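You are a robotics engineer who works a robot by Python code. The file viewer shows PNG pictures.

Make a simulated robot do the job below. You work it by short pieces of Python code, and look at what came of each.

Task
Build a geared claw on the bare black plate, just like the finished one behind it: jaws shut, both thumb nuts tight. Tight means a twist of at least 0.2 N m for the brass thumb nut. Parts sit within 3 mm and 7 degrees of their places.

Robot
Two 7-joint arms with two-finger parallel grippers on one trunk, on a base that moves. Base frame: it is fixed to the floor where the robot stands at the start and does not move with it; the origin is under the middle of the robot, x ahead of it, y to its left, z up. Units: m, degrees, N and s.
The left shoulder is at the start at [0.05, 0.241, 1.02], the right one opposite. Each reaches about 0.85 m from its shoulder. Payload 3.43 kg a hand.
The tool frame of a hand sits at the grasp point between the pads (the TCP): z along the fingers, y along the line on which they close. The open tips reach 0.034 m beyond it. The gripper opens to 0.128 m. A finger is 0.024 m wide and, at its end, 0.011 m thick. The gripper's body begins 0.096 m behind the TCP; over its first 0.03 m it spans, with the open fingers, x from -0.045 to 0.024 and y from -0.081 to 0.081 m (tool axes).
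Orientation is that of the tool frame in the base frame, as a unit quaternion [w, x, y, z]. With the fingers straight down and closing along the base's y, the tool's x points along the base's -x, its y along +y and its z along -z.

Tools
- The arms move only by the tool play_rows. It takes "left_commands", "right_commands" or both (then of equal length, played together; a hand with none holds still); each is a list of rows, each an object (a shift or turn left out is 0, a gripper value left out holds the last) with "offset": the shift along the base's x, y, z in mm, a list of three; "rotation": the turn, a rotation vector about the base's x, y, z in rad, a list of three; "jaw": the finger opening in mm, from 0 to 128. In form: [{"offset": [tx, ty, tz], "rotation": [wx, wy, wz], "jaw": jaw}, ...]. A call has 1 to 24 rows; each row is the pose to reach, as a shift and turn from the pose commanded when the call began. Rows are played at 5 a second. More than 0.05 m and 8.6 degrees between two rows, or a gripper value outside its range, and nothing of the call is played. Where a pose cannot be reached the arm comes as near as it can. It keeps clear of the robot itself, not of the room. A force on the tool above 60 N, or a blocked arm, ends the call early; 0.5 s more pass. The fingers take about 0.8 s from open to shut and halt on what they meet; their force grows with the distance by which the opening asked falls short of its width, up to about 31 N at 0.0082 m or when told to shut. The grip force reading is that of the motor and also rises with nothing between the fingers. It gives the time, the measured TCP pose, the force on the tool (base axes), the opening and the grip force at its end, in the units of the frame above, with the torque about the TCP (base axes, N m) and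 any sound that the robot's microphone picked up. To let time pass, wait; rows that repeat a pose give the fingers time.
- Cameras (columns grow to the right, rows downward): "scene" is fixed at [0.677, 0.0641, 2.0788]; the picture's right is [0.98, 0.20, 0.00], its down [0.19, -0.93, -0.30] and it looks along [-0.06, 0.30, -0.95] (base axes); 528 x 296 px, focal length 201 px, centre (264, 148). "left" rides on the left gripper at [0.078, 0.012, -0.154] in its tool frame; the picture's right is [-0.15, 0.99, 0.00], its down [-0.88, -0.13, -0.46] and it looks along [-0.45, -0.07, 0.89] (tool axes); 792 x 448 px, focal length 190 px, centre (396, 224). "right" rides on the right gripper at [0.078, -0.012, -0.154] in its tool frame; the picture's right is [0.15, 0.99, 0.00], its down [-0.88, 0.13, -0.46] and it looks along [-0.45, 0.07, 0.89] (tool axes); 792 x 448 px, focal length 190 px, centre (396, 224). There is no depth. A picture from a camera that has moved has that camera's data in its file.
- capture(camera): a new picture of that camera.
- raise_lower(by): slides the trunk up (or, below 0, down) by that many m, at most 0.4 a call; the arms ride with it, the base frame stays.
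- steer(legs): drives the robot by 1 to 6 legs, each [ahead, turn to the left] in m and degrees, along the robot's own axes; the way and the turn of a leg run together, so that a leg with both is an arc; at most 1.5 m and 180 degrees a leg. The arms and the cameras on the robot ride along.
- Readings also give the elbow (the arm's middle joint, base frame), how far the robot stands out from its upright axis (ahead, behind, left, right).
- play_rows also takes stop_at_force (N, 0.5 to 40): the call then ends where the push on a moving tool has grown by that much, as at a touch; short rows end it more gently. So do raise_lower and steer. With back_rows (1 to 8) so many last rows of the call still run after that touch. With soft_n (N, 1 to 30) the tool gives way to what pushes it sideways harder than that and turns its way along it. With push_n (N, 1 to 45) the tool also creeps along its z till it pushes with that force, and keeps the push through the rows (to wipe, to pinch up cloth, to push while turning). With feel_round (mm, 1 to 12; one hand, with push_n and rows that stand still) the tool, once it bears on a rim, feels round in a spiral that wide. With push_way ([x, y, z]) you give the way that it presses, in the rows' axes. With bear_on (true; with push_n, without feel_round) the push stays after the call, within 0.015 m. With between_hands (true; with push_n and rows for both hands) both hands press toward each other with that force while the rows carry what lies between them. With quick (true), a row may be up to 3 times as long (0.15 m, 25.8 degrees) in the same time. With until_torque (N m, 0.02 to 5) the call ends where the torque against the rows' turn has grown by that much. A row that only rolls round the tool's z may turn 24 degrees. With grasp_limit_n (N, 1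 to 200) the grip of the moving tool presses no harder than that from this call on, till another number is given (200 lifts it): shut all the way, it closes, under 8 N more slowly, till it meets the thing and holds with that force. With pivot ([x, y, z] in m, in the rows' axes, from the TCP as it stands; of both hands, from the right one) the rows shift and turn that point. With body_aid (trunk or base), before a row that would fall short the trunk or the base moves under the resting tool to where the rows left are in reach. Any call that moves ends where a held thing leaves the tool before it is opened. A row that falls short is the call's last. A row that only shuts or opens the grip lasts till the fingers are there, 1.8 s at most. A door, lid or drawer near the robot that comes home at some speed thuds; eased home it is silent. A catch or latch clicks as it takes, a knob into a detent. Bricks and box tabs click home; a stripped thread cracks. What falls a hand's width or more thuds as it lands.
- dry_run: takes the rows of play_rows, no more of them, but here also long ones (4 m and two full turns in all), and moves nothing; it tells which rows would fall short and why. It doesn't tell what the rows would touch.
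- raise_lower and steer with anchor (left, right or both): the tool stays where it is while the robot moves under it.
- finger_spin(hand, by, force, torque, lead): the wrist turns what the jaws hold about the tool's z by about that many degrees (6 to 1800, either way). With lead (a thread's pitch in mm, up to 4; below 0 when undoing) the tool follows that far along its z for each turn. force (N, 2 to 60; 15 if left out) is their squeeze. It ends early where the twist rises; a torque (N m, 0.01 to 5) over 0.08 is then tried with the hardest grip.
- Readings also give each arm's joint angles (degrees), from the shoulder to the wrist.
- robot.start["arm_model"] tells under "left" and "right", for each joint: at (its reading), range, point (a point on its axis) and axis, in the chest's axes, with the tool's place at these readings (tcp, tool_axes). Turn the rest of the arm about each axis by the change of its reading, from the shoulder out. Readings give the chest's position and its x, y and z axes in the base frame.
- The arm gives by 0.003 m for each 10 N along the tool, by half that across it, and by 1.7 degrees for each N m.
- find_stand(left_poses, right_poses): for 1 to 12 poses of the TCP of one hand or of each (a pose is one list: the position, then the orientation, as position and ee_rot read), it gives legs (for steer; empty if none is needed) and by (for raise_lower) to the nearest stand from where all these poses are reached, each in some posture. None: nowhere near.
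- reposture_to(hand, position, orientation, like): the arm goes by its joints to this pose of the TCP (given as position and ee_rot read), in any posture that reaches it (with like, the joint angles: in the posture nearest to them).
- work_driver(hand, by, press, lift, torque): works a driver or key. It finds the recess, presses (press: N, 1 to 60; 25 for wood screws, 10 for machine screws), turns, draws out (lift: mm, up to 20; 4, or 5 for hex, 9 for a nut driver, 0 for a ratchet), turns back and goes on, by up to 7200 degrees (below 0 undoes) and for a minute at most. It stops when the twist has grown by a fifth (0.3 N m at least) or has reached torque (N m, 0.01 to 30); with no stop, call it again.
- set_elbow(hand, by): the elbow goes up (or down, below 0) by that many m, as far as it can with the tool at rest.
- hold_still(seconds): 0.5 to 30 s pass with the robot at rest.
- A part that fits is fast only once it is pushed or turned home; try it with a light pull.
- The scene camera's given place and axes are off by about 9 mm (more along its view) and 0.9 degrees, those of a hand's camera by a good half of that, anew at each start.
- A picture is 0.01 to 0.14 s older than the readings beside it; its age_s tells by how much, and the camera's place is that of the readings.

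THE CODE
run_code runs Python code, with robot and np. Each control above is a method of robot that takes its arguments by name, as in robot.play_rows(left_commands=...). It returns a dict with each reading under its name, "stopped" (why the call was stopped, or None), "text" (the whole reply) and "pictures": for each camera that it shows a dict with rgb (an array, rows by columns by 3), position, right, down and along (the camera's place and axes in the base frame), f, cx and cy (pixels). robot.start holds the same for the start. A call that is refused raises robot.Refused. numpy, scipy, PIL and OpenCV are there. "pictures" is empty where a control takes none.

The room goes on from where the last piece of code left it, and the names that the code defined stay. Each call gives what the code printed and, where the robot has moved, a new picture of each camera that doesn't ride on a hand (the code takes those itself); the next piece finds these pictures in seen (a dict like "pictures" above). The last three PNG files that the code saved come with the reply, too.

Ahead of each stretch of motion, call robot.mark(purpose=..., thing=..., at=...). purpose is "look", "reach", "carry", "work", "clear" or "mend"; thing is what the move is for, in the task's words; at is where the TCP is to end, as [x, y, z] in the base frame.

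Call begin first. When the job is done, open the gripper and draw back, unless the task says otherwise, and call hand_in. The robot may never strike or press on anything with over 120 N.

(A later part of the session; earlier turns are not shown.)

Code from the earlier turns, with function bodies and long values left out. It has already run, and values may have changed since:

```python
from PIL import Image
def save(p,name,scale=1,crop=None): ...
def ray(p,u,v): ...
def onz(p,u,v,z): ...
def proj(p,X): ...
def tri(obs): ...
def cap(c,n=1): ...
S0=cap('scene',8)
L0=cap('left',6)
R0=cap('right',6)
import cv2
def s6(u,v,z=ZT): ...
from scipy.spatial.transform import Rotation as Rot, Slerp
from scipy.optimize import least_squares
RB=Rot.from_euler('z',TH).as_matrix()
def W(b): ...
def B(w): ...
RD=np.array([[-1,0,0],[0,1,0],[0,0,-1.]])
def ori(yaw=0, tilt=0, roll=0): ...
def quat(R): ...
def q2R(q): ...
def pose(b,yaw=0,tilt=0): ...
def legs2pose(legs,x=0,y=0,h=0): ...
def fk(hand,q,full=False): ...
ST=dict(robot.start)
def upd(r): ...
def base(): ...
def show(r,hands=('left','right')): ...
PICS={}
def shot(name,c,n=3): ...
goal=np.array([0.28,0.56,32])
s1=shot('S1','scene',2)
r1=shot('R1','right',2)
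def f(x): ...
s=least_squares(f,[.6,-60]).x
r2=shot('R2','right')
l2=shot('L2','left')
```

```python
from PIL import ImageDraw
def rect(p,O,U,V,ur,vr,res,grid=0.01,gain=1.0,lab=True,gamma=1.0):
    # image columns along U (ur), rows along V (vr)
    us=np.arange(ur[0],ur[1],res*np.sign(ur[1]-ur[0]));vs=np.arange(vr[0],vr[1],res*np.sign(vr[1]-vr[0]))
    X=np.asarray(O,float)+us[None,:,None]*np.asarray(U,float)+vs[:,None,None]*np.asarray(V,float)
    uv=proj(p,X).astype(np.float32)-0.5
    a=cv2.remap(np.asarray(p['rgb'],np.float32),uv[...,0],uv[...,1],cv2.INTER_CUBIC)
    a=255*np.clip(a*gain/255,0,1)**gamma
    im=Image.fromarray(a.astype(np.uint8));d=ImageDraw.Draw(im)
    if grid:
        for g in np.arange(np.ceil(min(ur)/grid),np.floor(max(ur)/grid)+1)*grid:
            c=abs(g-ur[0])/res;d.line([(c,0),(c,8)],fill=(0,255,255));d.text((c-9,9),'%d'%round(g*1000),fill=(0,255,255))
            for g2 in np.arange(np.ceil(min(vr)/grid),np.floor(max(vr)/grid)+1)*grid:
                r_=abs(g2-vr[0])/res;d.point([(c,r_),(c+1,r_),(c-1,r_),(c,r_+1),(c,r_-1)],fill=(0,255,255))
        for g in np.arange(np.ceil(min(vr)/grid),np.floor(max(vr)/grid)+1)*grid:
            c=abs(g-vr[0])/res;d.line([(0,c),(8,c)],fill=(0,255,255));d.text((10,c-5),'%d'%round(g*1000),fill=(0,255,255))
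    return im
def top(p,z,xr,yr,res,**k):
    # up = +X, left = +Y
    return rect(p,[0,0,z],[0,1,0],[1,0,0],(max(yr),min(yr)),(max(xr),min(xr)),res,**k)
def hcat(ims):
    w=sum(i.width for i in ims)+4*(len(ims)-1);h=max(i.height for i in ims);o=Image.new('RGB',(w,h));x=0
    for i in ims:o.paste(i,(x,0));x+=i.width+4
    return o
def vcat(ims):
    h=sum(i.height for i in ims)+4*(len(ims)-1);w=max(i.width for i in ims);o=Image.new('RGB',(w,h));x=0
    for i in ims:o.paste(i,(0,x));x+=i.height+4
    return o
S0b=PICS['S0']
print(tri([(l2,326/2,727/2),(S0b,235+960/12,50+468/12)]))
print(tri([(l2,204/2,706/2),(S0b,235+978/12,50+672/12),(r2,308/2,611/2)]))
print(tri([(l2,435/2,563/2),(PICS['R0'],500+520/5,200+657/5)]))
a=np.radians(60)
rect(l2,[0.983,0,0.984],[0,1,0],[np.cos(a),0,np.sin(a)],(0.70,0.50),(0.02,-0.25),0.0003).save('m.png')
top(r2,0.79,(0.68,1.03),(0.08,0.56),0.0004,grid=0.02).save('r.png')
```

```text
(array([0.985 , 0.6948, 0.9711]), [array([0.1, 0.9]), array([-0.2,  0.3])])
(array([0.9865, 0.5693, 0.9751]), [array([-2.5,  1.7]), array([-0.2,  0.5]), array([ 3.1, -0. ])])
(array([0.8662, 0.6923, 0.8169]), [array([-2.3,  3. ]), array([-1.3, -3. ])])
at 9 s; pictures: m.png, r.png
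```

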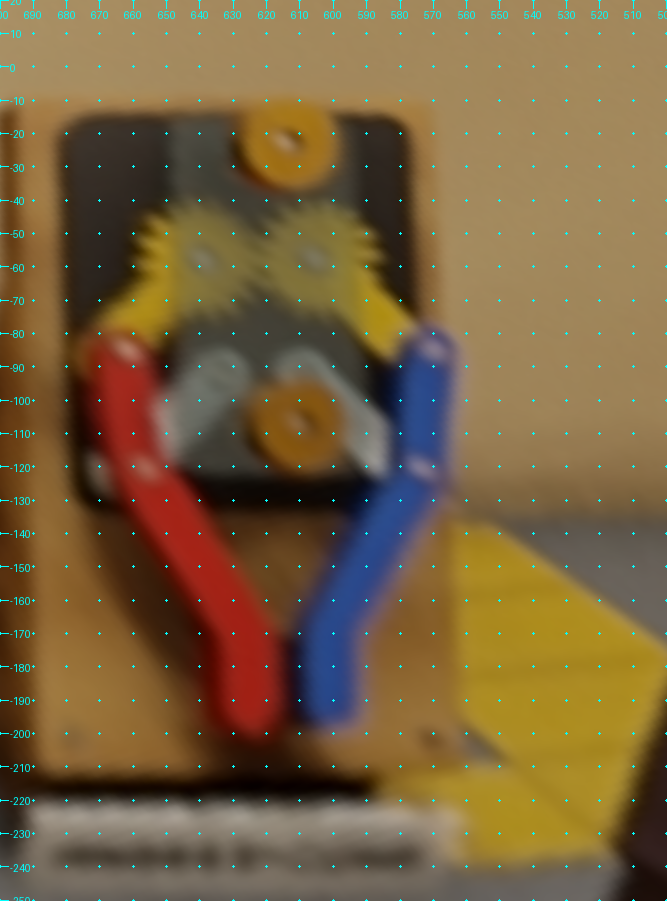

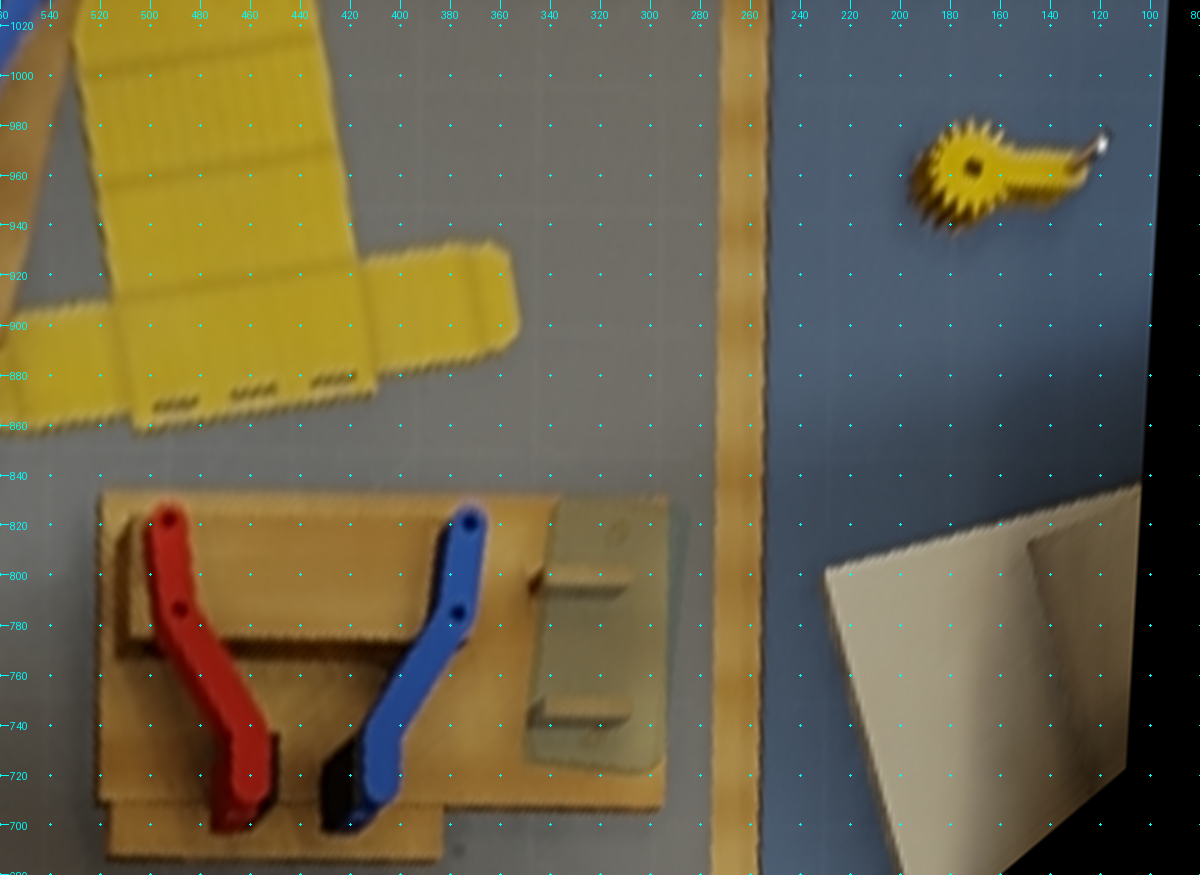

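```python
def cur(h): return B(ST[h+'_position']),RB.T@q2R(ST[h+'_ee_rot'])
def orB(yaw=0,tilt=0,roll=0): return RB.T@ori(yaw,tilt,roll)
def yawof(h):
    return Rot.from_matrix(cur(h)[1]@RD.T).as_euler('ZYX',degrees=True)[0]
def mkrow(p0,R0_,p,R,jaw=None):
    row={'offset':[float(v) for v in W(np.asarray(p)-p0)*1000],'rotation':[float(v) for v in W(Rot.from_matrix(R@R0_.T).as_rotvec())]}
    if jaw is not None: row['jaw']=float(jaw)
    return row
def plan(h,wps,jaw=None,n=None,v=0.04,w=7.5,jaw_from=0.0,smooth=0.04,start=None):
    # wps: list of (pos, R or yaw); rounded corners, eased ends
    p0,R0_=start if start is not None else cur(h)
    Ps=[p0]+[np.asarray(a,float) for a,_ in wps];Rs=[R0_]+[(orB(b) if np.isscalar(b) else b) for _,b in wps]
    c=[0]
    for i in range(1,len(Ps)):
        c.append(c[-1]+max(np.linalg.norm(Ps[i]-Ps[i-1])/v,np.degrees(Rot.from_matrix(Rs[i]@Rs[i-1].T).magnitude())/w,1e-3))
    c=np.array(c);T=c[-1]
    if n is None: n=max(2,int(np.ceil(T+1.5)))
    vel=np.minimum(1,np.minimum(np.arange(n)+0.8,n-np.arange(n)-0.2)/2.2);s=np.cumsum(vel)/vel.sum()*T;s[-1]=T
    sl=Slerp(c,Rot.from_matrix(Rs));Pa=np.array(Ps);rows=[]
    for i,si in enumerate(s):
        hw=min(smooth/v,si,T-si);ss=np.linspace(si-hw,si+hw,9)
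        p=np.array([np.interp(ss,c,Pa[:,k]).mean() for k in range(3)])
        rows.append(mkrow(p0,R0_,p,sl(min(si,T)).as_matrix(),jaw if (jaw is not None and (i+1)/n>=jaw_from) else None))
    return rows
def play(left=None,right=None,dry=False,quiet=False,**k):
    kw=dict(k)
    if left and right:
        n=max(len(left),len(right));left=left+[left[-1]]*(n-len(left));right=right+[right[-1]]*(n-len(right))
    if left: kw['left_commands']=left
    if right: kw['right_commands']=right
    if dry:
        r=robot.dry_run(**kw);print(r['text']);return r
    r=robot.play_rows(**kw)
    show(r,[h for h,x in(('left',left),('right',right)) if x]);return r
def mark(purpose,thing,at): robot.mark(purpose=purpose,thing=thing,at=[float(v) for v in W(at)])
mark('reach','yellow gear arm',[0.505,0.775,1.08])
show(robot.raise_lower(by=0.14,anchor='both'))
rr=plan('right',[([0.67,0.68,0.93],45)],n=12)
ll=plan('left',[([0.56,1.04,0.93],-15)],n=12)
play(ll,rr,dry=True)
```

```text
t 11.6 stopped: None base [ 0.2804  0.5686 31.7   ] chest [0.2799 0.5699 1.1609]
  left B [0.3533 1.0407 1.0742] zyx [31.91  0.11  0.04] F [-0.3  0.3  0. ] T [-0.02 -0.01  0.  ] w 0.1279 g 0.0 q [7.0, 116.0, 10.6, 123.4, 121.3, -89.8, 34.3]
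  right B [0.5048 0.7766 1.0805] zyx [31.8  -0.11 -0.04] F [0.3 1.3 0.2] T [ 0.01 -0.01 -0.02] w 0.1281 g 0.1 q [105.5, 1.9, -74.9, 101.1, 108.6, -101.7, 103.2]
every row is in reach
at 12 s; pictures: scene
```

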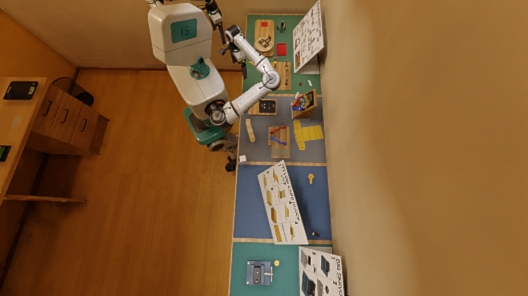

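```python
shot('R2b','right');shot('L2b','left')
mark('reach','yellow gear arms',[0.67,0.68,0.93])
play(ll,rr)
r3=shot('R3','right');l3=shot('L3','left')
save(r3,'r.png',2);save(l3,'l.png',2)
```

```text
t 14.5 stopped: None base [ 0.2804  0.5686 31.7   ] chest [0.2801 0.5709 1.1603]
  left B [0.5575 1.0401 0.9331] zyx [-15.22  -0.34   0.13] F [-0.5  0.2  0.8] T [-0.02 -0.02 -0.03] w 0.1279 g 0.0 q [-54.9, 142.4, 40.8, 97.0, 117.0, -63.5, -6.2]
  right B [0.6714 0.6791 0.9295] zyx [44.78  0.25  0.26] F [ 1.2 -0.7  0.3] T [0.01 0.01 0.  ] w 0.1281 g 0.1 q [90.0, 35.5, -88.9, 114.5, 90.8, -90.9, 66.1]
  > left joints allow a turn about the tool's z of: [170.0, -180.0]
  > right joints allow a turn about the tool's z of: [100.0, -230.0]
at 15 s; pictures: scene, r.png, l.png
```

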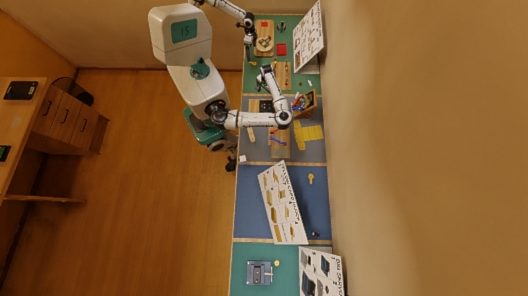

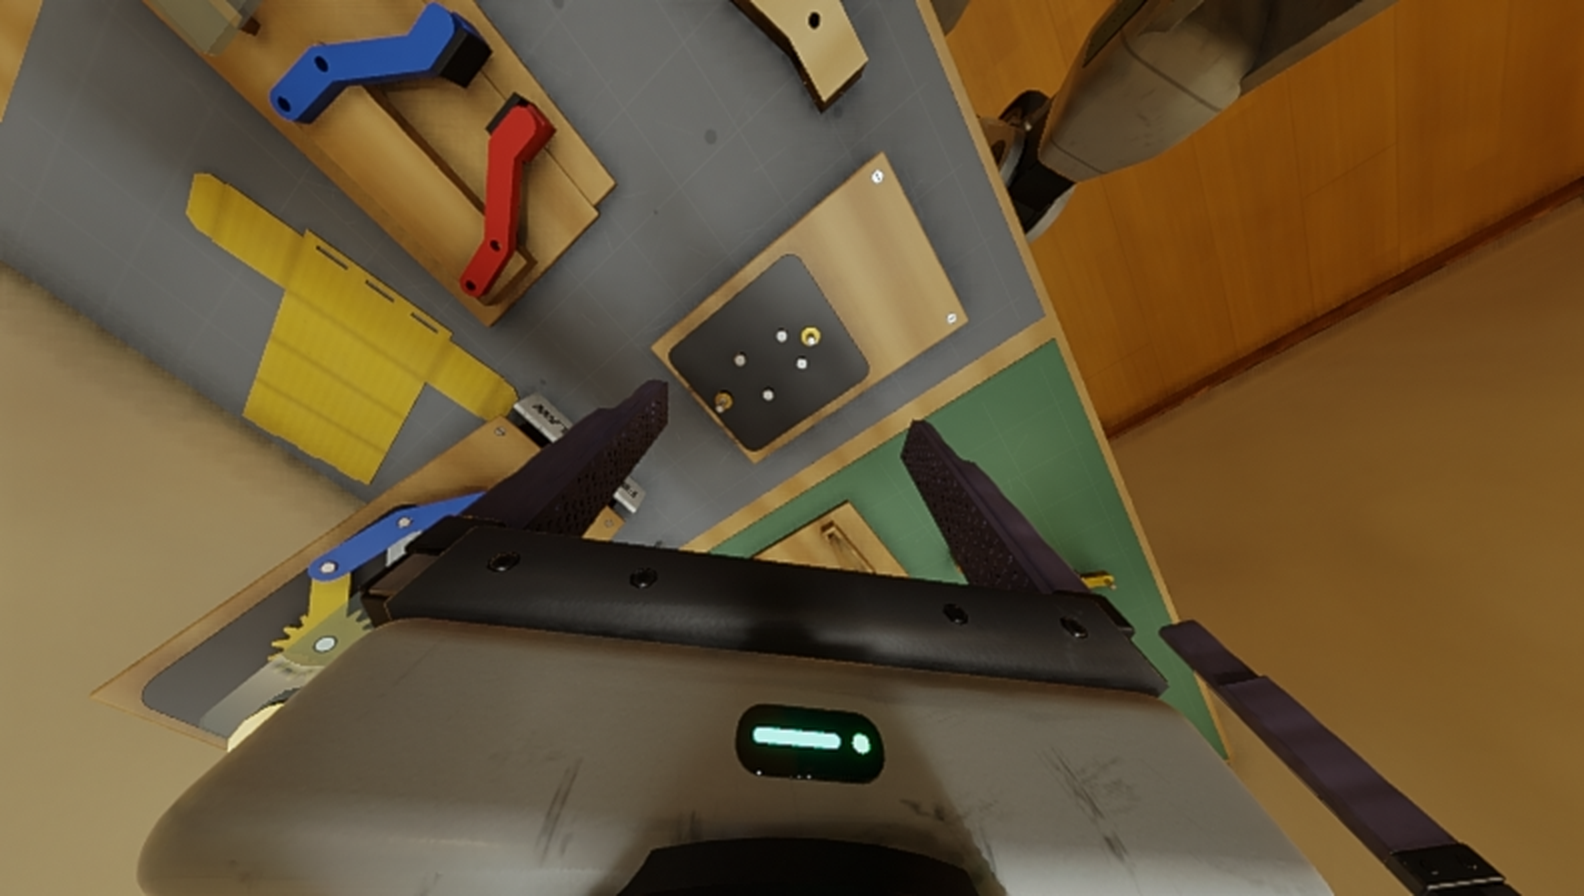

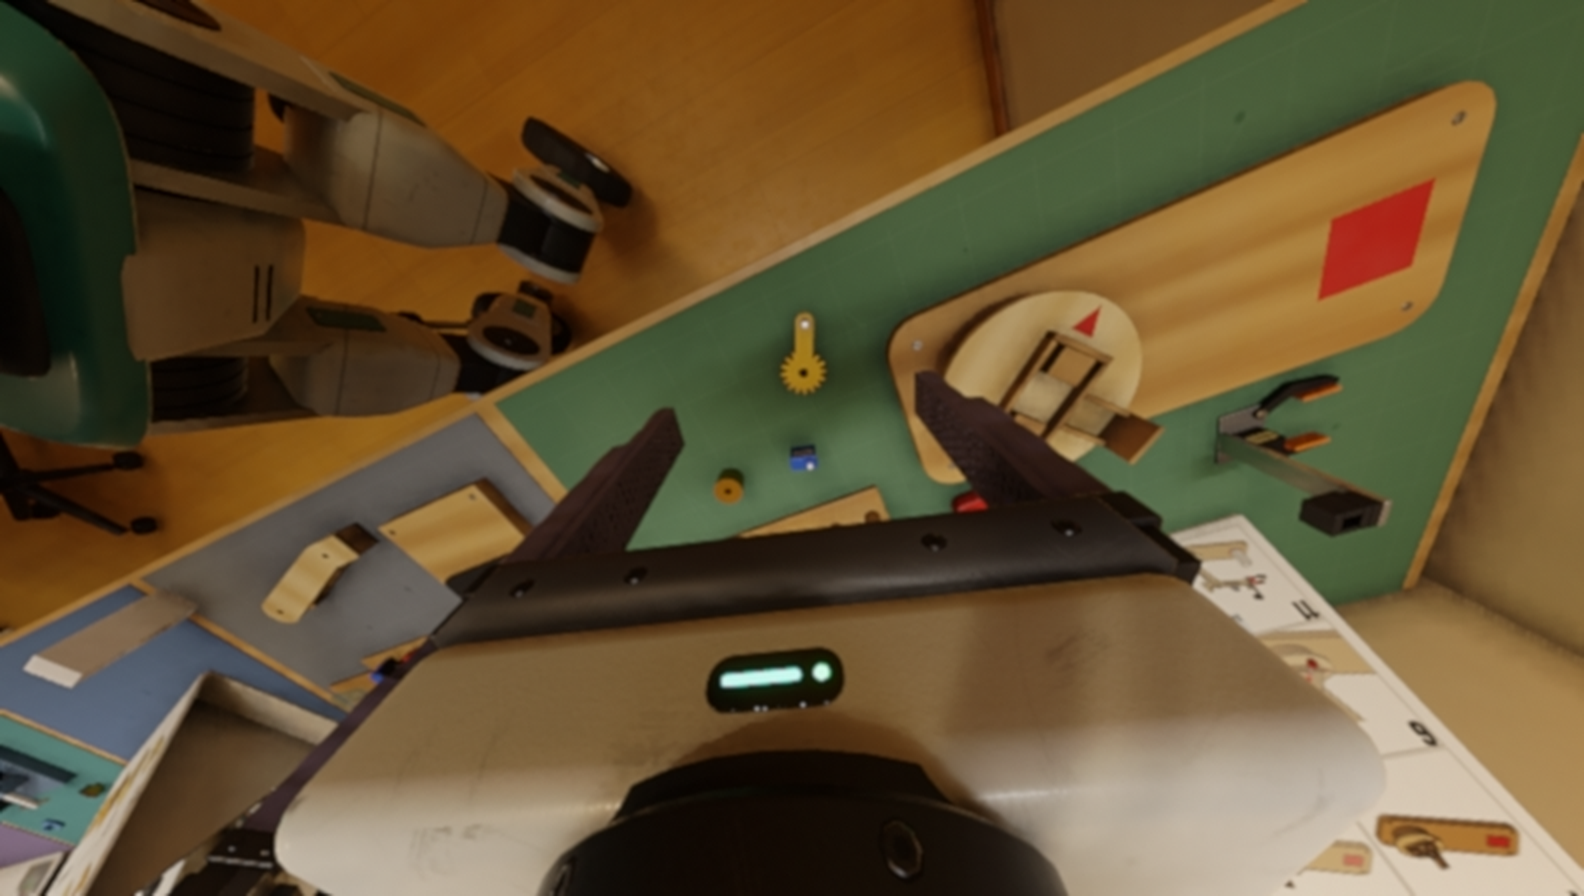

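```python
mark('reach','yellow gear arm',[0.75,0.65,0.93])
play(right=plan('right',[([0.75,0.65,0.93],95)]))
r4=shot('R4','right',4)
save(r4,'r.png',2)
```

```text
t 16.7 stopped: None base [ 0.2804  0.5686 31.7   ] chest [0.2801 0.5709 1.1603]
  right B [0.749  0.651  0.9316] zyx [95.29 -0.25  0.05] F [ 0.2 -0.1 -0.4] T [ 0.01 -0.    0.02] w 0.1281 g 0.1 q [90.0, 43.2, -88.6, 107.0, 90.3, -91.2, 0.3]
  > right joints allow a turn about the tool's z of: [170.0, -170.0]
at 17 s; pictures: scene, r.png
```

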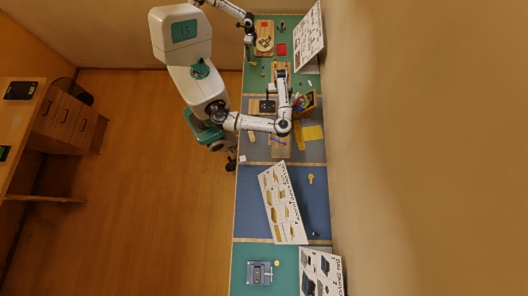

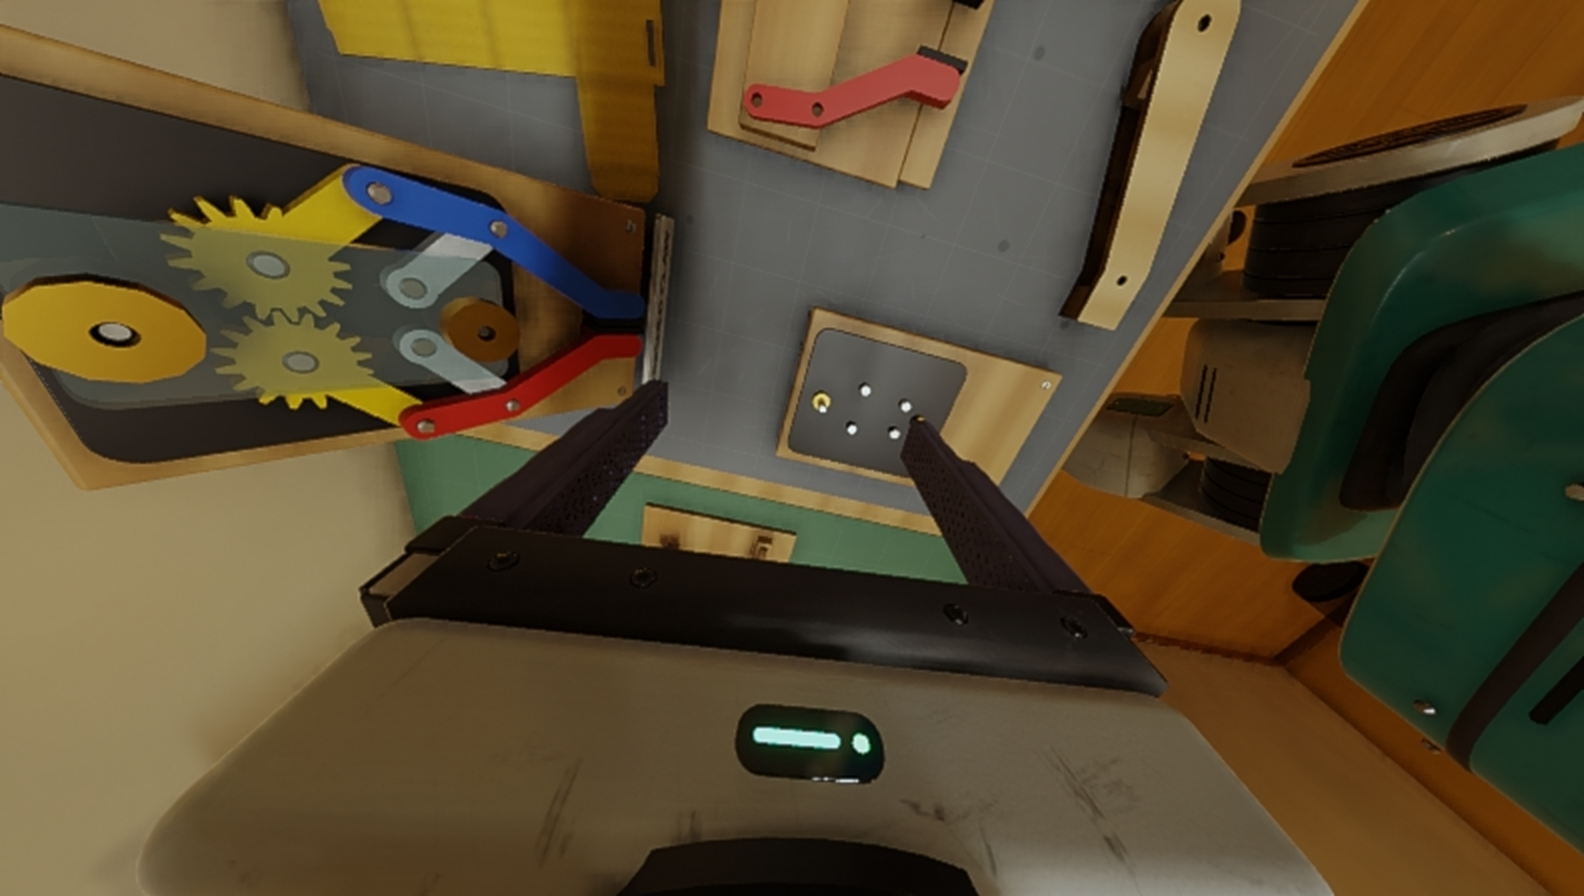

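```python
def camR(p):
    M=np.stack([p['right'],p['down'],p['along']],1);u,_,vt=np.linalg.svd(M);return u@vt
NOM={}
for c in('left','right'):
    ps=[p for p in PICS.values() if p['cam']==c]
    ts=np.array([p['R'].T@(p['position']-p['tcp']) for p in ps]);Rs=Rot.from_matrix([p['R'].T@camR(p) for p in ps])
    NOM[c]=(ts.mean(0),Rs.mean().as_matrix());print(c,ts.mean(0),ts.std(0),np.degrees((Rs*Rs.mean().inv()).magnitude()));print(NOM[c][1])
def blob(p,u,v,r,sign,ch=None,it=6):
    a=np.asarray(p['rgb'],float);g=a.mean(2) if ch is None else a@np.array(ch,float)
    g=g*sign
    for k in range(it):
        R_=int(r+3);iu,iv=int(u),int(v)
        if iu-R_<0 or iv-R_<0 or iu+R_+1>g.shape[1] or iv+R_+1>g.shape[0]: return u,v
        w=g[iv-R_:iv+R_+1,iu-R_:iu+R_+1];yy,xx=np.mgrid[iv-R_:iv+R_+1,iu-R_:iu+R_+1]+0.5
        d=np.hypot(xx-u,yy-v);bg=np.median(w[(d>r)&(d<r+1.8)]);pk=w[d<=r].max()
        ww=np.clip((w-bg)/(pk-bg+1e-6)-0.25,0,0.5)*np.clip(r+0.5-d,0,1)
        if ww.sum()<=0: break
        u,v=(ww*xx).sum()/ww.sum(),(ww*yy).sum()/ww.sum()
    return u,v
# picks in 2x pixels: name:(sign,{pic:(u,v,r)})
picks={
'scrR':(1,{'R3':(877,177,4.5),'R4':(1046,385,3.5),'R2':(639,266,3)}),
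'scrL':(1,{'R3':(951,318,3.5),'R2':(721,333,2.5)}),
'gR':(1,{'R3':(740,360,3.5),'R4':(865,391,3.5),'R2':(601,390,2.5)}),
'gL':(1,{'R3':(768,395,3.5),'R4':(851,430,3.5)}),
'lR':(1,{'R3':(781,336,3.5),'R4':(905,407,3.5),'R2':(618,371,2.5)}),
'lL':(1,{'R3':(801,364,3.5),'R4':(894,434,3.5),'R2':(638,383,2.5)}),
'st1':(-1,{'R3':(710,136,5),'R4':(1003,245,4.5),'R2':(547,266,3.5),'L2':(318,367,2.5),'R0':(1143,540,2.5)}),
'st2':(-1,{'R4':(1040,52,4.5),'R2':(447,222,3),'L2':(230,357,2.5)}),
'wh1':(-1,{'R3':(814,20,6),'R4':(1121,280,4),'R2':(570,201,3),'R1':(213,345,2.5),'L2':(288,309,3),'L3':(325,556,2.5),'L0':(1021,411,2.5)}),
'wh2':(-1,{'R4':(1203,22,5.5),'R2':(428,134,4),'R1':(126,212,3.5),'L2':(163,295,3),'L3':(281,608,2),'R0':(1085,530,2.5),'L0':(931,459,2)}),
'red1':(-1,{'R3':(470,285,3.5),'R2':(444,380,2)}),
'red2':(-1,{'R3':(495,245,3.5),'R2':(448,356,2)}),
'nut2':(-1,{'R2':(816,494,2),'L3':(729,491,2.5),'L0':(1386,377,2.5),'R1':(232,577,2)}),
'hubA':(-1,{'R2':(904,497,2.2),'L3':(803,373,3.5),'L2':(732,479,2.5),'L0':(1505,283,3),'R0':(1525,508,2.5),'R1':(309,622,2)}),
'st3':(-1,{'R2':(794,439,2),'L0':(1302,364,2.5)}),
}
OBS=[];tiles=[]
def tile(p,u,v,lab,R_=9,s=7,extra=None):
    iu,iv=int(u),int(v)
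    im=Image.fromarray(np.asarray(p['rgb']).astype(np.uint8)).crop((iu-R_,iv-R_,iu+R_+1,iv+R_+1)).resize(((2*R_+1)*s,)*2,Image.BICUBIC)
    d=ImageDraw.Draw(im);x=(u-iu+R_)*s;y=(v-iv+R_)*s
    d.line([(x-3,y),(x+3,y)],fill=(255,0,255));d.line([(x,y-3),(x,y+3)],fill=(255,0,255));d.text((2,2),lab,fill=(0,255,255));return im
for n,(sg,ob) in picks.items():
    for pn,(u,v,r) in ob.items():
        ch=[0,0,1] if n.startswith('scr') else ([1,0,0] if n.startswith(('red','nut','hub')) else None)
        uu,vv=blob(PICS[pn],u/2,v/2,r,sg,ch);OBS.append((n,pn,uu,vv));tiles.append(tile(PICS[pn],uu,vv,n+' '+pn))
vcat([hcat(tiles[i:i+11]) for i in range(0,len(tiles),11)]).save('t.png')
hcat([tile(PICS['R1'],328,200,'',20,10),tile(PICS['R1'],460,220,'',20,10),tile(PICS['L3'],336,212,'',20,10),tile(PICS['L0'],464,196,'',20,10)]).point(lambda x:int(255*(x/255)**0.6)).save('f.png')
robot.capture(camera='right');
```

```text
left [ 0.0771  0.012  -0.1535] [0.0005 0.0014 0.0005] [0.243  0.1366 0.1999 0.223 ]
[[-0.1463 -0.8807 -0.4506]
 [ 0.9892 -0.1298 -0.0674]
 [ 0.0008 -0.4556  0.8902]]
right [ 0.0775 -0.0106 -0.1546] [0.0007 0.0004 0.0006] [0.1195 0.1172 0.1682 0.0655 0.1131 0.1729]
[[ 0.1464 -0.8807 -0.4506]
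 [ 0.9892  0.1306  0.0663]
 [ 0.0005 -0.4554  0.8903]]
at 17 s; pictures: t.png, f.png
```

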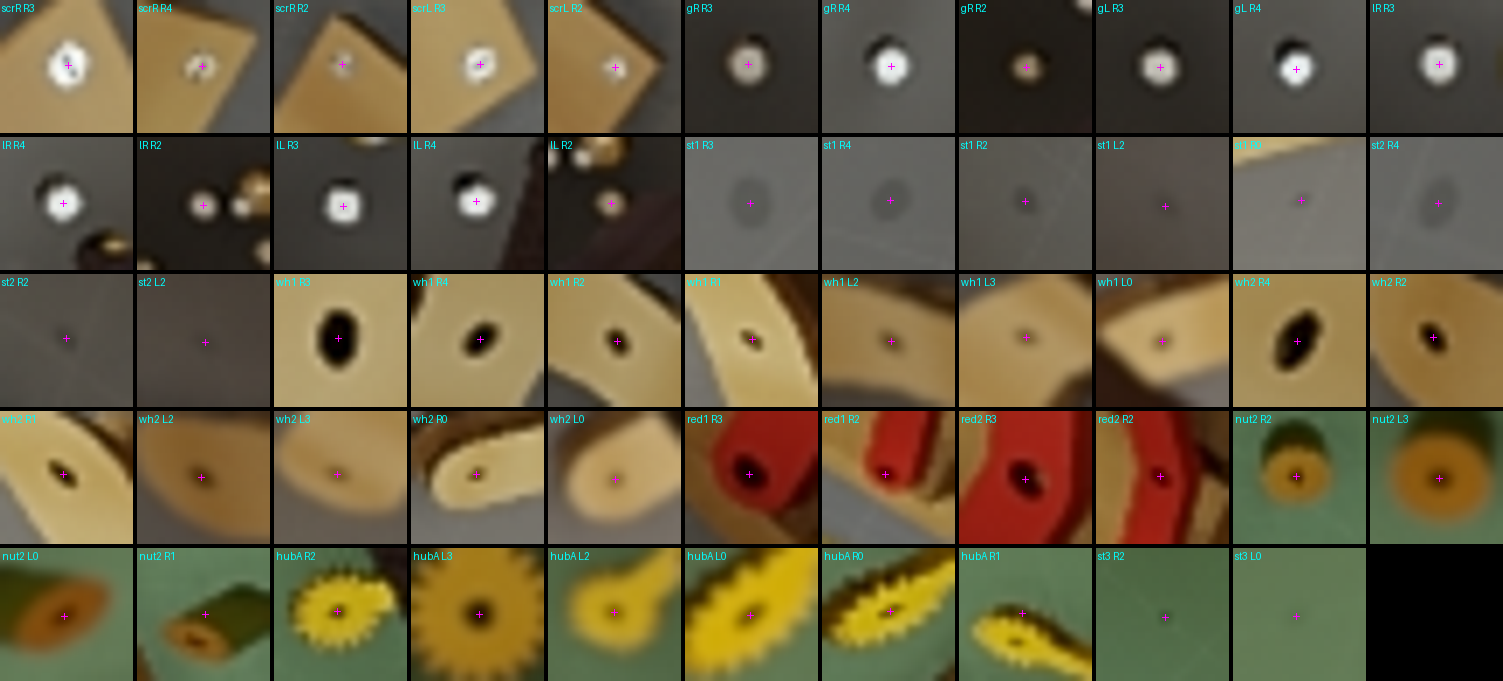

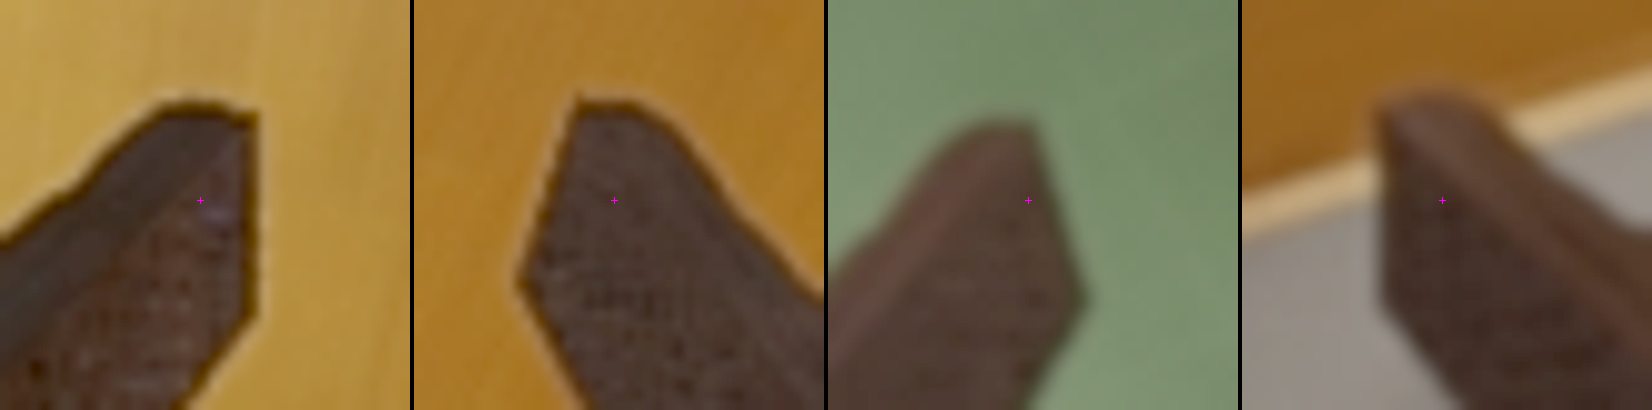

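```python
OBS=[o for o in OBS if (o[0],o[1]) not in (('nut2','R1'),('hubA','R1'),('red1','R2'))]
for c,sg in(('left',1),('right',-1)): NOM[c]=(np.array([0.078,0.0117*sg,-0.154]),NOM[c][1])
FING={'right':[((1,-1),333.8,191.3),((-1,-1),333.7,211.4),((1,1),456.5,209.7),((-1,1),450.3,228.1)],
      'left':[((1,-1),336.6,204.0),((-1,-1),342.3,222.1),((1,1),457.5,186.2),((-1,1),457.7,206.0)]}
def toolpose(p):
    t,Rc=NOM[p['cam']];R=camR(p)@Rc.T;return p['position']-R@t,R
CAL={c:np.zeros(6) for c in NOM};DP={};PT={};FS={'left':1.0,'right':1.0}
def mkcam(p,tp,R,cal,fs=None):
    t,Rc=NOM[p['cam']];M=R@Rot.from_rotvec(cal[3:]).as_matrix()@Rc
    q=dict(p);q.update(position=tp+R@(t+cal[:3]),right=M[:,0],down=M[:,1],along=M[:,2],tcp=tp,R=R,f=p['f']*(FS[p['cam']] if fs is None else fs));return q
def C(n,cal=None,dp=None,fs=None):
    p=PICS[n];tp,R=toolpose(p)
    cal=CAL[p['cam']] if cal is None else cal;dp=DP.get(n,np.zeros(6)) if dp is None else dp
    return mkcam(p,tp+dp[:3],Rot.from_rotvec(dp[3:]).as_matrix()@R,cal,fs)
def CT(n,cal=None,fs=None):
    p=PICS[n];return mkcam(p,np.zeros(3),np.eye(3),CAL[p['cam']] if cal is None else cal,fs)
SAMEZ=[['gR','gL','lR','lL'],['st1','st2','st3'],['scrR','scrL'],['wh1','wh2']]
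def ba(verbose=True,sp=0.0005,sr=0.1):
    cnt={}
    for o in OBS: cnt[o[0]]=cnt.get(o[0],0)+1
    obs=[o for o in OBS if cnt[o[0]]>1]
    names=sorted({o[0] for o in obs});pics=sorted({o[1] for o in obs})
    for n in names:
        if n not in PT: PT[n]=tri([(C(o[1]),o[2],o[3]) for o in obs if o[0]==n])[0]
    x0=np.concatenate([CAL['left'],CAL['right'],[0.012,0.064,FS['left'],FS['right']]]+[DP.get(p,np.zeros(6)) for p in pics]+[PT[n] for n in names])
    def un(x):
        return {'left':x[:6],'right':x[6:12]},x[12:14],{'left':x[14],'right':x[15]},dict(zip(pics,x[16:16+6*len(pics)].reshape(-1,6))),dict(zip(names,x[16+6*len(pics):].reshape(-1,3)))
    def res(x,parts=False):
        cal,fg,fs,dp,pt=un(x);cs={p:C(p,cal[PICS[p]['cam']],dp[p],fs[PICS[p]['cam']]) for p in pics}
        r1=np.array([proj(cs[o[1]],pt[o[0]])-o[2:4] for o in obs])
        r2=np.array([proj(ct,[s[0]*fg[0],s[1]*fg[1],0.034])-[u,v] for c,ct in(('left',CT('L0',cal['left'],fs['left'])),('right',CT('R0',cal['right'],fs['right']))) for s,u,v in FING[c]])
        if parts: return r1,r2
        r3=[cal[c]/([.004]*3+[.01]*3) for c in cal]+[dp[p]/([sp]*3+[np.radians(sr)]*3) for p in pics]+[(fg-[.012,.064])/[.0005,.0002],[(fs[c]-1)/.002 for c in fs]]
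        r4=[[(pt[n][2]-np.mean([pt[m][2] for m in g if m in pt]))/.0002 for n in g if n in pt] for g in SAMEZ]
        return np.concatenate([r1.ravel()/.2,r2.ravel()/.3]+r3+r4)
    s=least_squares(res,x0,loss='soft_l1',f_scale=2,x_scale=0.001)
    cal,fg,fs,dp,pt=un(s.x);CAL.update(cal);DP.update(dp);PT.update(pt);FS.update(fs)
    sd=np.sqrt(np.diag(np.linalg.inv(s.jac.T@s.jac)))
    r1,r2=res(s.x,True)
    print('rms',r1.std(),'finger',r2.std(),fg,fs)
    for i,c in enumerate(cal): print(c,cal[c][:3]*1000,np.degrees(cal[c][3:]),'sd',sd[6*i:6*i+3]*1000,np.degrees(sd[6*i+3:6*i+6]))
    print('bad',[(o[0],o[1],np.round(r,1)) for o,r in zip(obs,r1) if np.abs(r).max()>.5])
    if verbose:
        for p in pics: print(p,np.round(dp[p][:3]*1000,1),np.round(np.degrees(dp[p][3:]),2))
        for n in names: print(n,pt[n])
ba()
for n,p in PICS.items():
    if p['cam']!='scene': print(n,(toolpose(p)[0]-p['tcp'])*1000)
```

```text
rms 0.058924623728600495 finger 0.16242611737594248 [0.0112 0.0644] {'left': np.float64(0.9980977356008595), 'right': np.float64(0.9991954576000266)}
left [-4.9346 -1.5605 -4.5454] [0.0461 0.4526 0.1222] sd [0.664  0.3649 0.9859] [0.0777 0.1303 0.0714]
right [-0.8753  1.017   0.7977] [ 0.1499  0.4675 -0.5866] sd [0.6143 0.3345 0.882 ] [0.0724 0.1059 0.0606]
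bad []
L0 [-0.2  0.6  0. ] [0.1  0.03 0.07]
L2 [ 0.1 -0.1 -0. ] [-0.02 -0.02 -0.02]
L3 [-0.3  0.2  0.2] [-0.08  0.02  0.03]
R0 [-0.1  0.   0.1] [0.13 0.01 0.05]
R1 [ 0.1 -0.1  0.1] [-0.02 -0.07 -0.08]
R2 [0.3 0.2 0. ] [ 0.02 -0.05 -0.05]
R3 [-0.2 -0.5 -0.2] [-0.04 -0.    0.06]
R4 [ 0.3 -0.2 -0.2] [ 0.01 -0.04  0.05]
gL [0.6916 0.6814 0.8121]
gR [0.6918 0.6488 0.8121]
hubA [0.5709 1.0436 0.7884]
lL [0.6576 0.677  0.812 ]
lR [0.6577 0.6529 0.8121]
nut2 [0.6409 0.9395 0.802 ]
red2 [0.7728 0.4995 0.8072]
scrL [0.5535 0.7165 0.7989]
scrR [0.554  0.6126 0.7989]
st1 [0.6242 0.5318 0.78  ]
st2 [0.653  0.4355 0.7798]
st3 [0.6062 0.8693 0.7799]
wh1 [0.5474 0.534  0.8033]
wh2 [0.5836 0.4143 0.8033]
L0 [ 0.7278 -1.1244 -0.8567]
R0 [0.1563 1.5641 0.1754]
R1 [-1.6336  1.9163  1.1798]
R2 [-0.7578  1.1841  0.0671]
L2 [ 0.4986 -0.2581 -0.0417]
R2b [ 0.2822  0.8382 -0.4215]
L2b [0.2106 2.2652 0.1207]
R3 [-0.7613  1.1691  1.0672]
L3 [ 1.1212  0.7363 -1.3035]
R4 [-0.4313  0.153   1.2743]
at 17 s; pictures: none, as the robot has not moved
```

```python
import inspect
c4,c3,cl2=C('R4'),C('R3'),C('L2')
mp={'gR':(268,265),'gL':(301,362),'lR':(413,288),'lL':(424,347)}
loc={'gR':[0,-.0163,0],'gL':[0,.0163,0],'lR':[-.034,-.012,0],'lL':[-.034,.012,0],'sR':[-.138,-.052,-.0132],'sL':[-.138,.052,-.0132]}
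ob=[(c4,k,u/2,v/2) for k,(u,v) in mp.items()]+[(c4,'sR',631/2,226/2),(c4,'sL',622/2,391/2),(c3,'sR',499/2,431/2),(c3,'sL',608/2,524/2),(c3,'gR',324.5/2,644/2)]
def f(x):
    R=Rot.from_rotvec(x[3:]).as_matrix()
    return np.concatenate([proj(p,x[:3]+R@loc[k])-[u,v] for p,k,u,v in ob])
s=least_squares(f,[.95,.62,.94,0,-.95,0]);print(s.x,np.degrees(s.x[3:]),s.fun)
MO,MR=s.x[:3],Rot.from_rotvec(s.x[3:]).as_matrix()
ims=[rect(c4,MO+MR[:,2]*dz,MR[:,1],MR[:,0],(0.065,-0.065),(0.055,-0.15),0.00017,gamma=0.8) for dz in(-0.002,0.012)]
hcat(ims).save('m.png')
hcat([top(C('L3'),0.788,(0.52,0.60),(1.015,1.08),0.0001),top(C('R3'),0.802,(0.62,0.75),(0.60,0.73),0.00016)]).save('l.png')
hcat([tile(PICS['R1'],55,205,'',40,9),tile(PICS['R0'],612,345,'',40,9)]).save('t.png')
robot.capture(camera='right');
```

```text
[ 0.9308  0.6355  0.9497 -0.0049 -0.963   0.0015] [ -0.2798 -55.1753   0.0833] [ 0.2567  0.0437  0.0605 -0.0828 -0.1713  0.0545 -0.2315 -0.0673 -0.0066 -0.0771  0.0204 -0.0607  0.2241  0.1494  0.2177 -0.2834 -0.2361  0.221 ]
at 17 s; pictures: m.png, l.png, t.png
```

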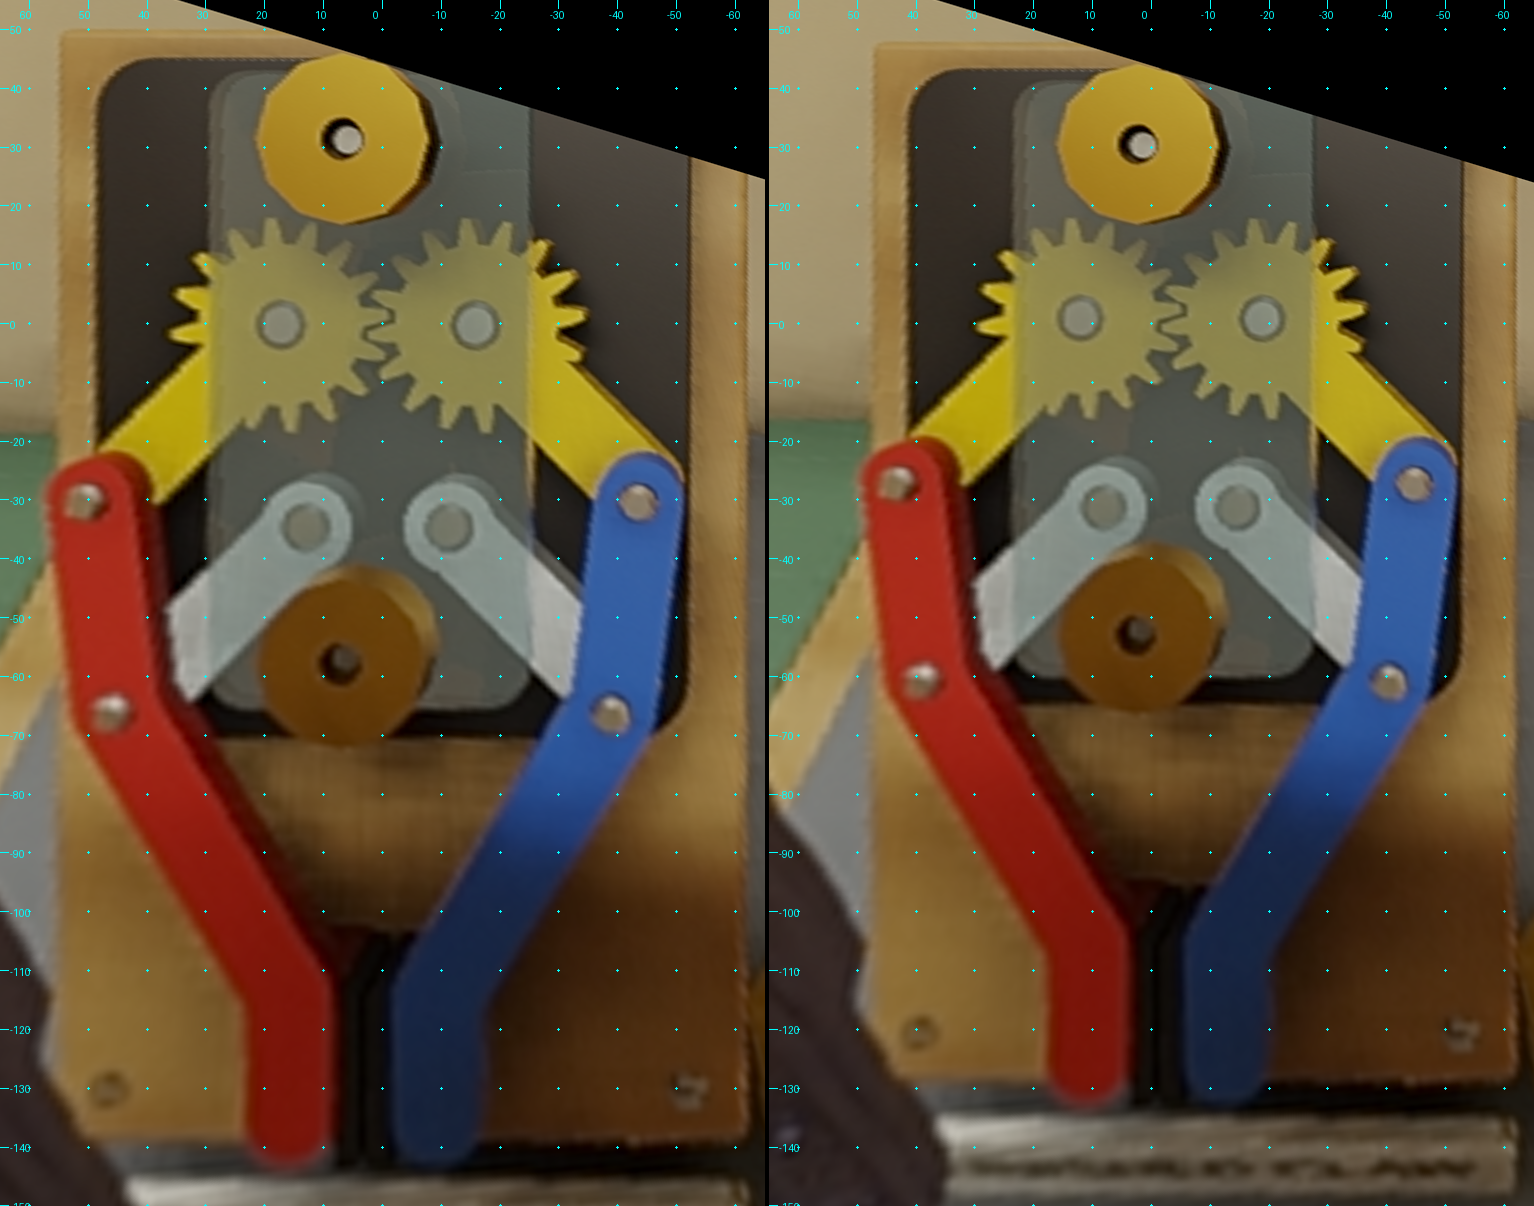

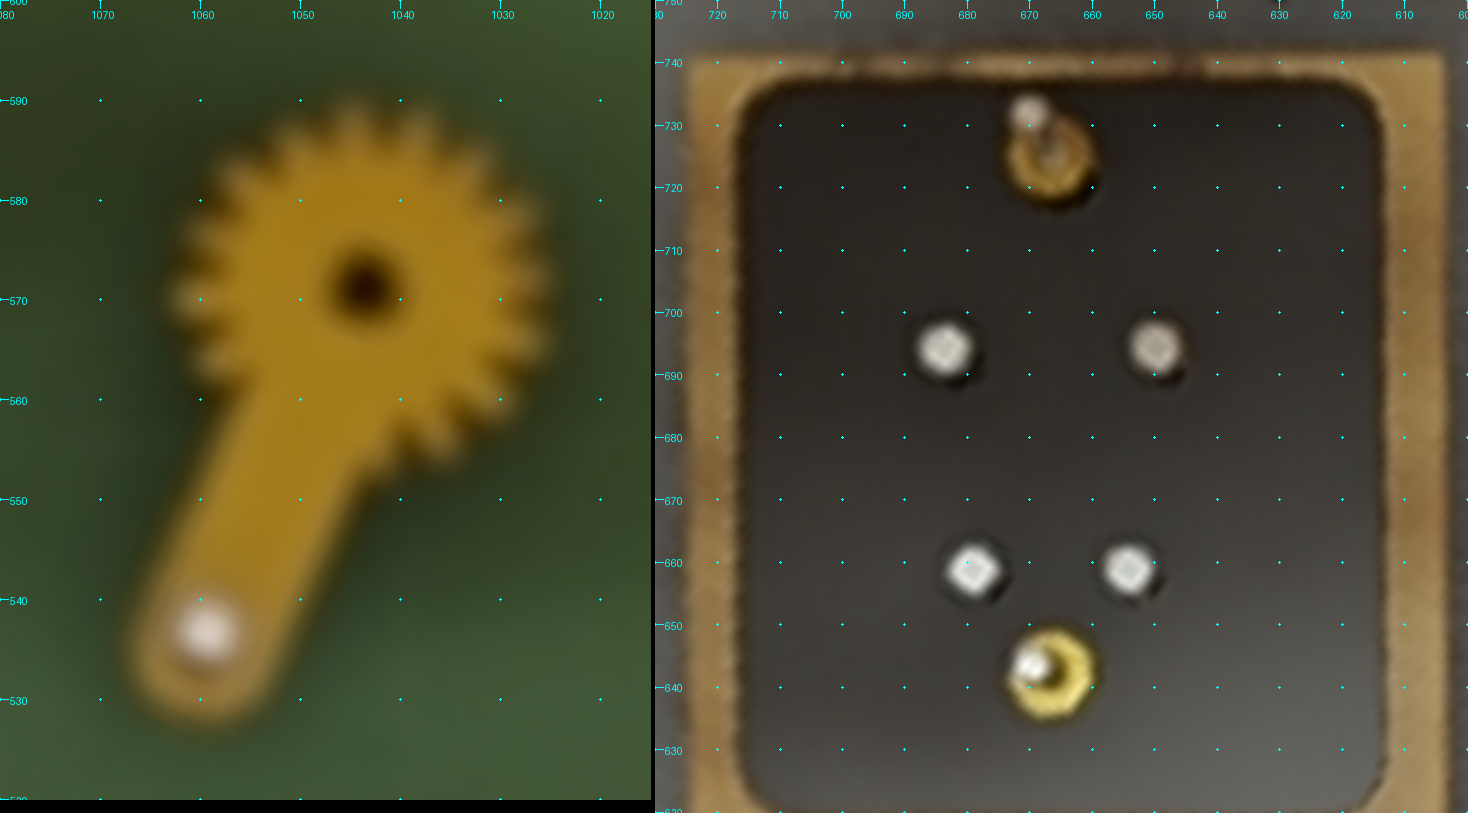

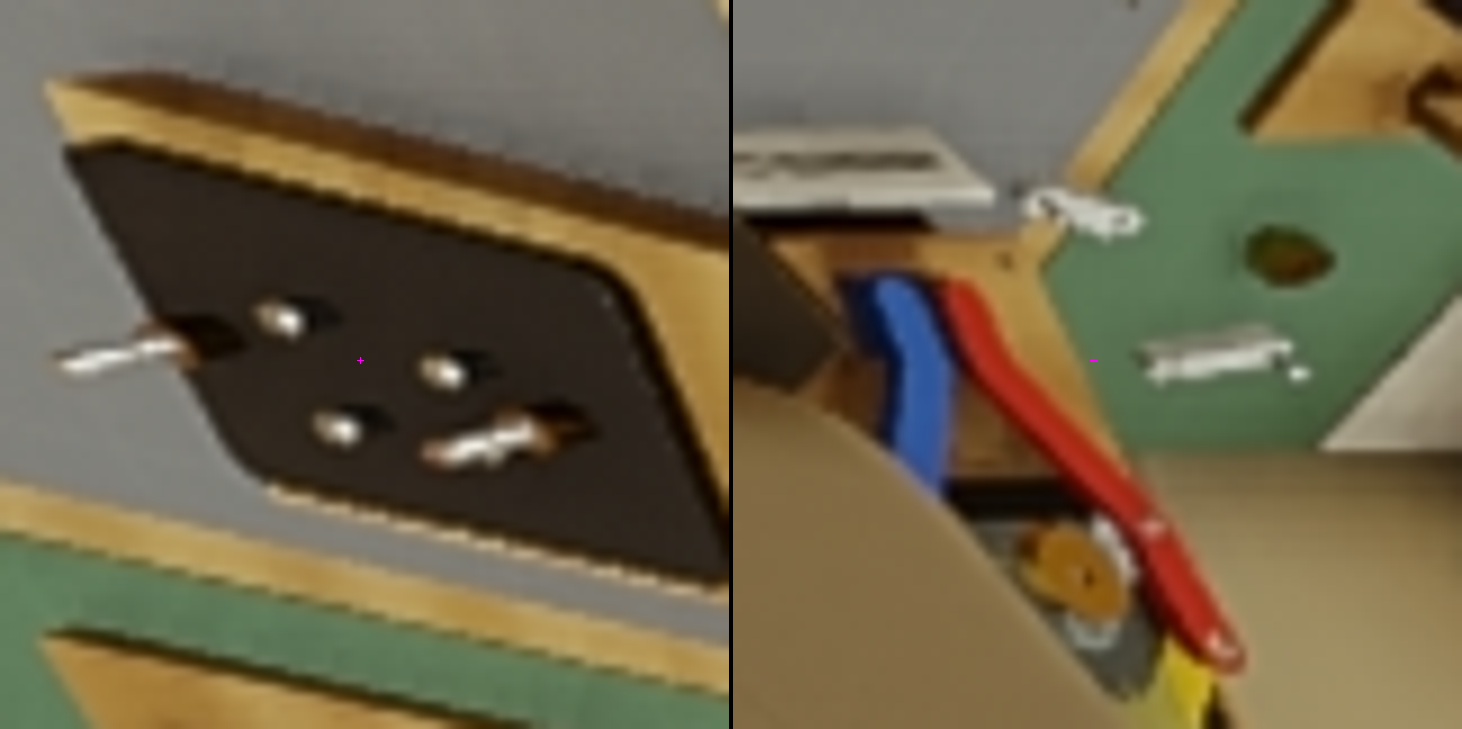

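```python
def overlay(p,X,R_=14,s=12,curves=(),lab='',gamma=0.8):
    u,v=proj(p,X);iu,iv=int(u),int(v)
    im=Image.fromarray((255*(np.asarray(p['rgb'])/255)**gamma).astype(np.uint8)).crop((iu-R_,iv-R_,iu+R_+1,iv+R_+1)).resize(((2*R_+1)*s,)*2,Image.BICUBIC)
    d=ImageDraw.Draw(im)
    for c in curves:
        for q in (proj(p,c)-[iu-R_,iv-R_])*s: d.point([tuple(q)],fill=(255,0,255));d.point([tuple(q+[1,0])],fill=(255,0,255))
    d.text((2,2),lab,fill=(0,255,255));return im
def circ(c,r,R=np.eye(3),n=40):
    a=np.linspace(0,2*np.pi,n,endpoint=False);return np.asarray(c)+r*np.stack([np.cos(a),np.sin(a),0*a],1)@R.T
def cyl(c,r,h,R=np.eye(3)): return [circ(c,r,R),circ(np.asarray(c)+R[:,2]*h,r,R)]
n1=tri([(C('L0'),610+305/16,165+1845/16),(C('R0'),572+(1295-733)/9,305+268/9)]);print(n1)
n1=onz(C('L0'),610+305/16,165+1845/16,0.796);print(n1)
dsc=onz(C('L3'),45,396,0.796);print(dsc,onz(S0b,220+340/6,1578/6,0.796),onz(S0b,235+787/12,50+405/12,0.796),onz(S0b,235+340/12,50+290/12,0.802))
ims=[]
for pn in('L0','R0','R1'): ims.append(overlay(C(pn),n1,curves=cyl(n1,.0125,-.016),lab='nut1 '+pn))
ims.append(overlay(C('L3'),dsc,curves=cyl(dsc,.0125,-.016),lab='disc L3'))
for pn in('L0','R1','L3','R2'): ims.append(overlay(C(pn),PT['nut2'],curves=cyl(PT['nut2'],.0125,-.016),lab='nut2 '+pn))
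for pn,x in(('R0',-.05),('L2',-.05),('L2',.03)):
    c=MO+MR@[x,0,.02];ims.append(overlay(C(pn),c,curves=cyl(c,.0125,-.016,MR),lab='model '+pn))
c=onz(S0b,220+340/6,1578/6,0.796);ims.append(overlay(S0b,c,curves=cyl(c,.0125,-.016),lab='disc S'))
vcat([hcat(ims[i:i+4]) for i in range(0,12,4)]).save('t.png')
save(PICS['L3'],'l.png',8,(0,320,130,448))
robot.capture(camera='right');
```

```text
(array([0.9273, 0.8706, 0.7892]), [array([0.1, 0.3]), array([-0.1, -0.3])])
[0.9162 0.8616 0.796 ]
[ 0.7462 -0.3047  0.796 ] [ 0.7551 -0.3312  0.796 ] [0.9302 0.8595 0.796 ] [0.6507 0.9337 0.802 ]
at 17 s; pictures: t.png, l.png
```

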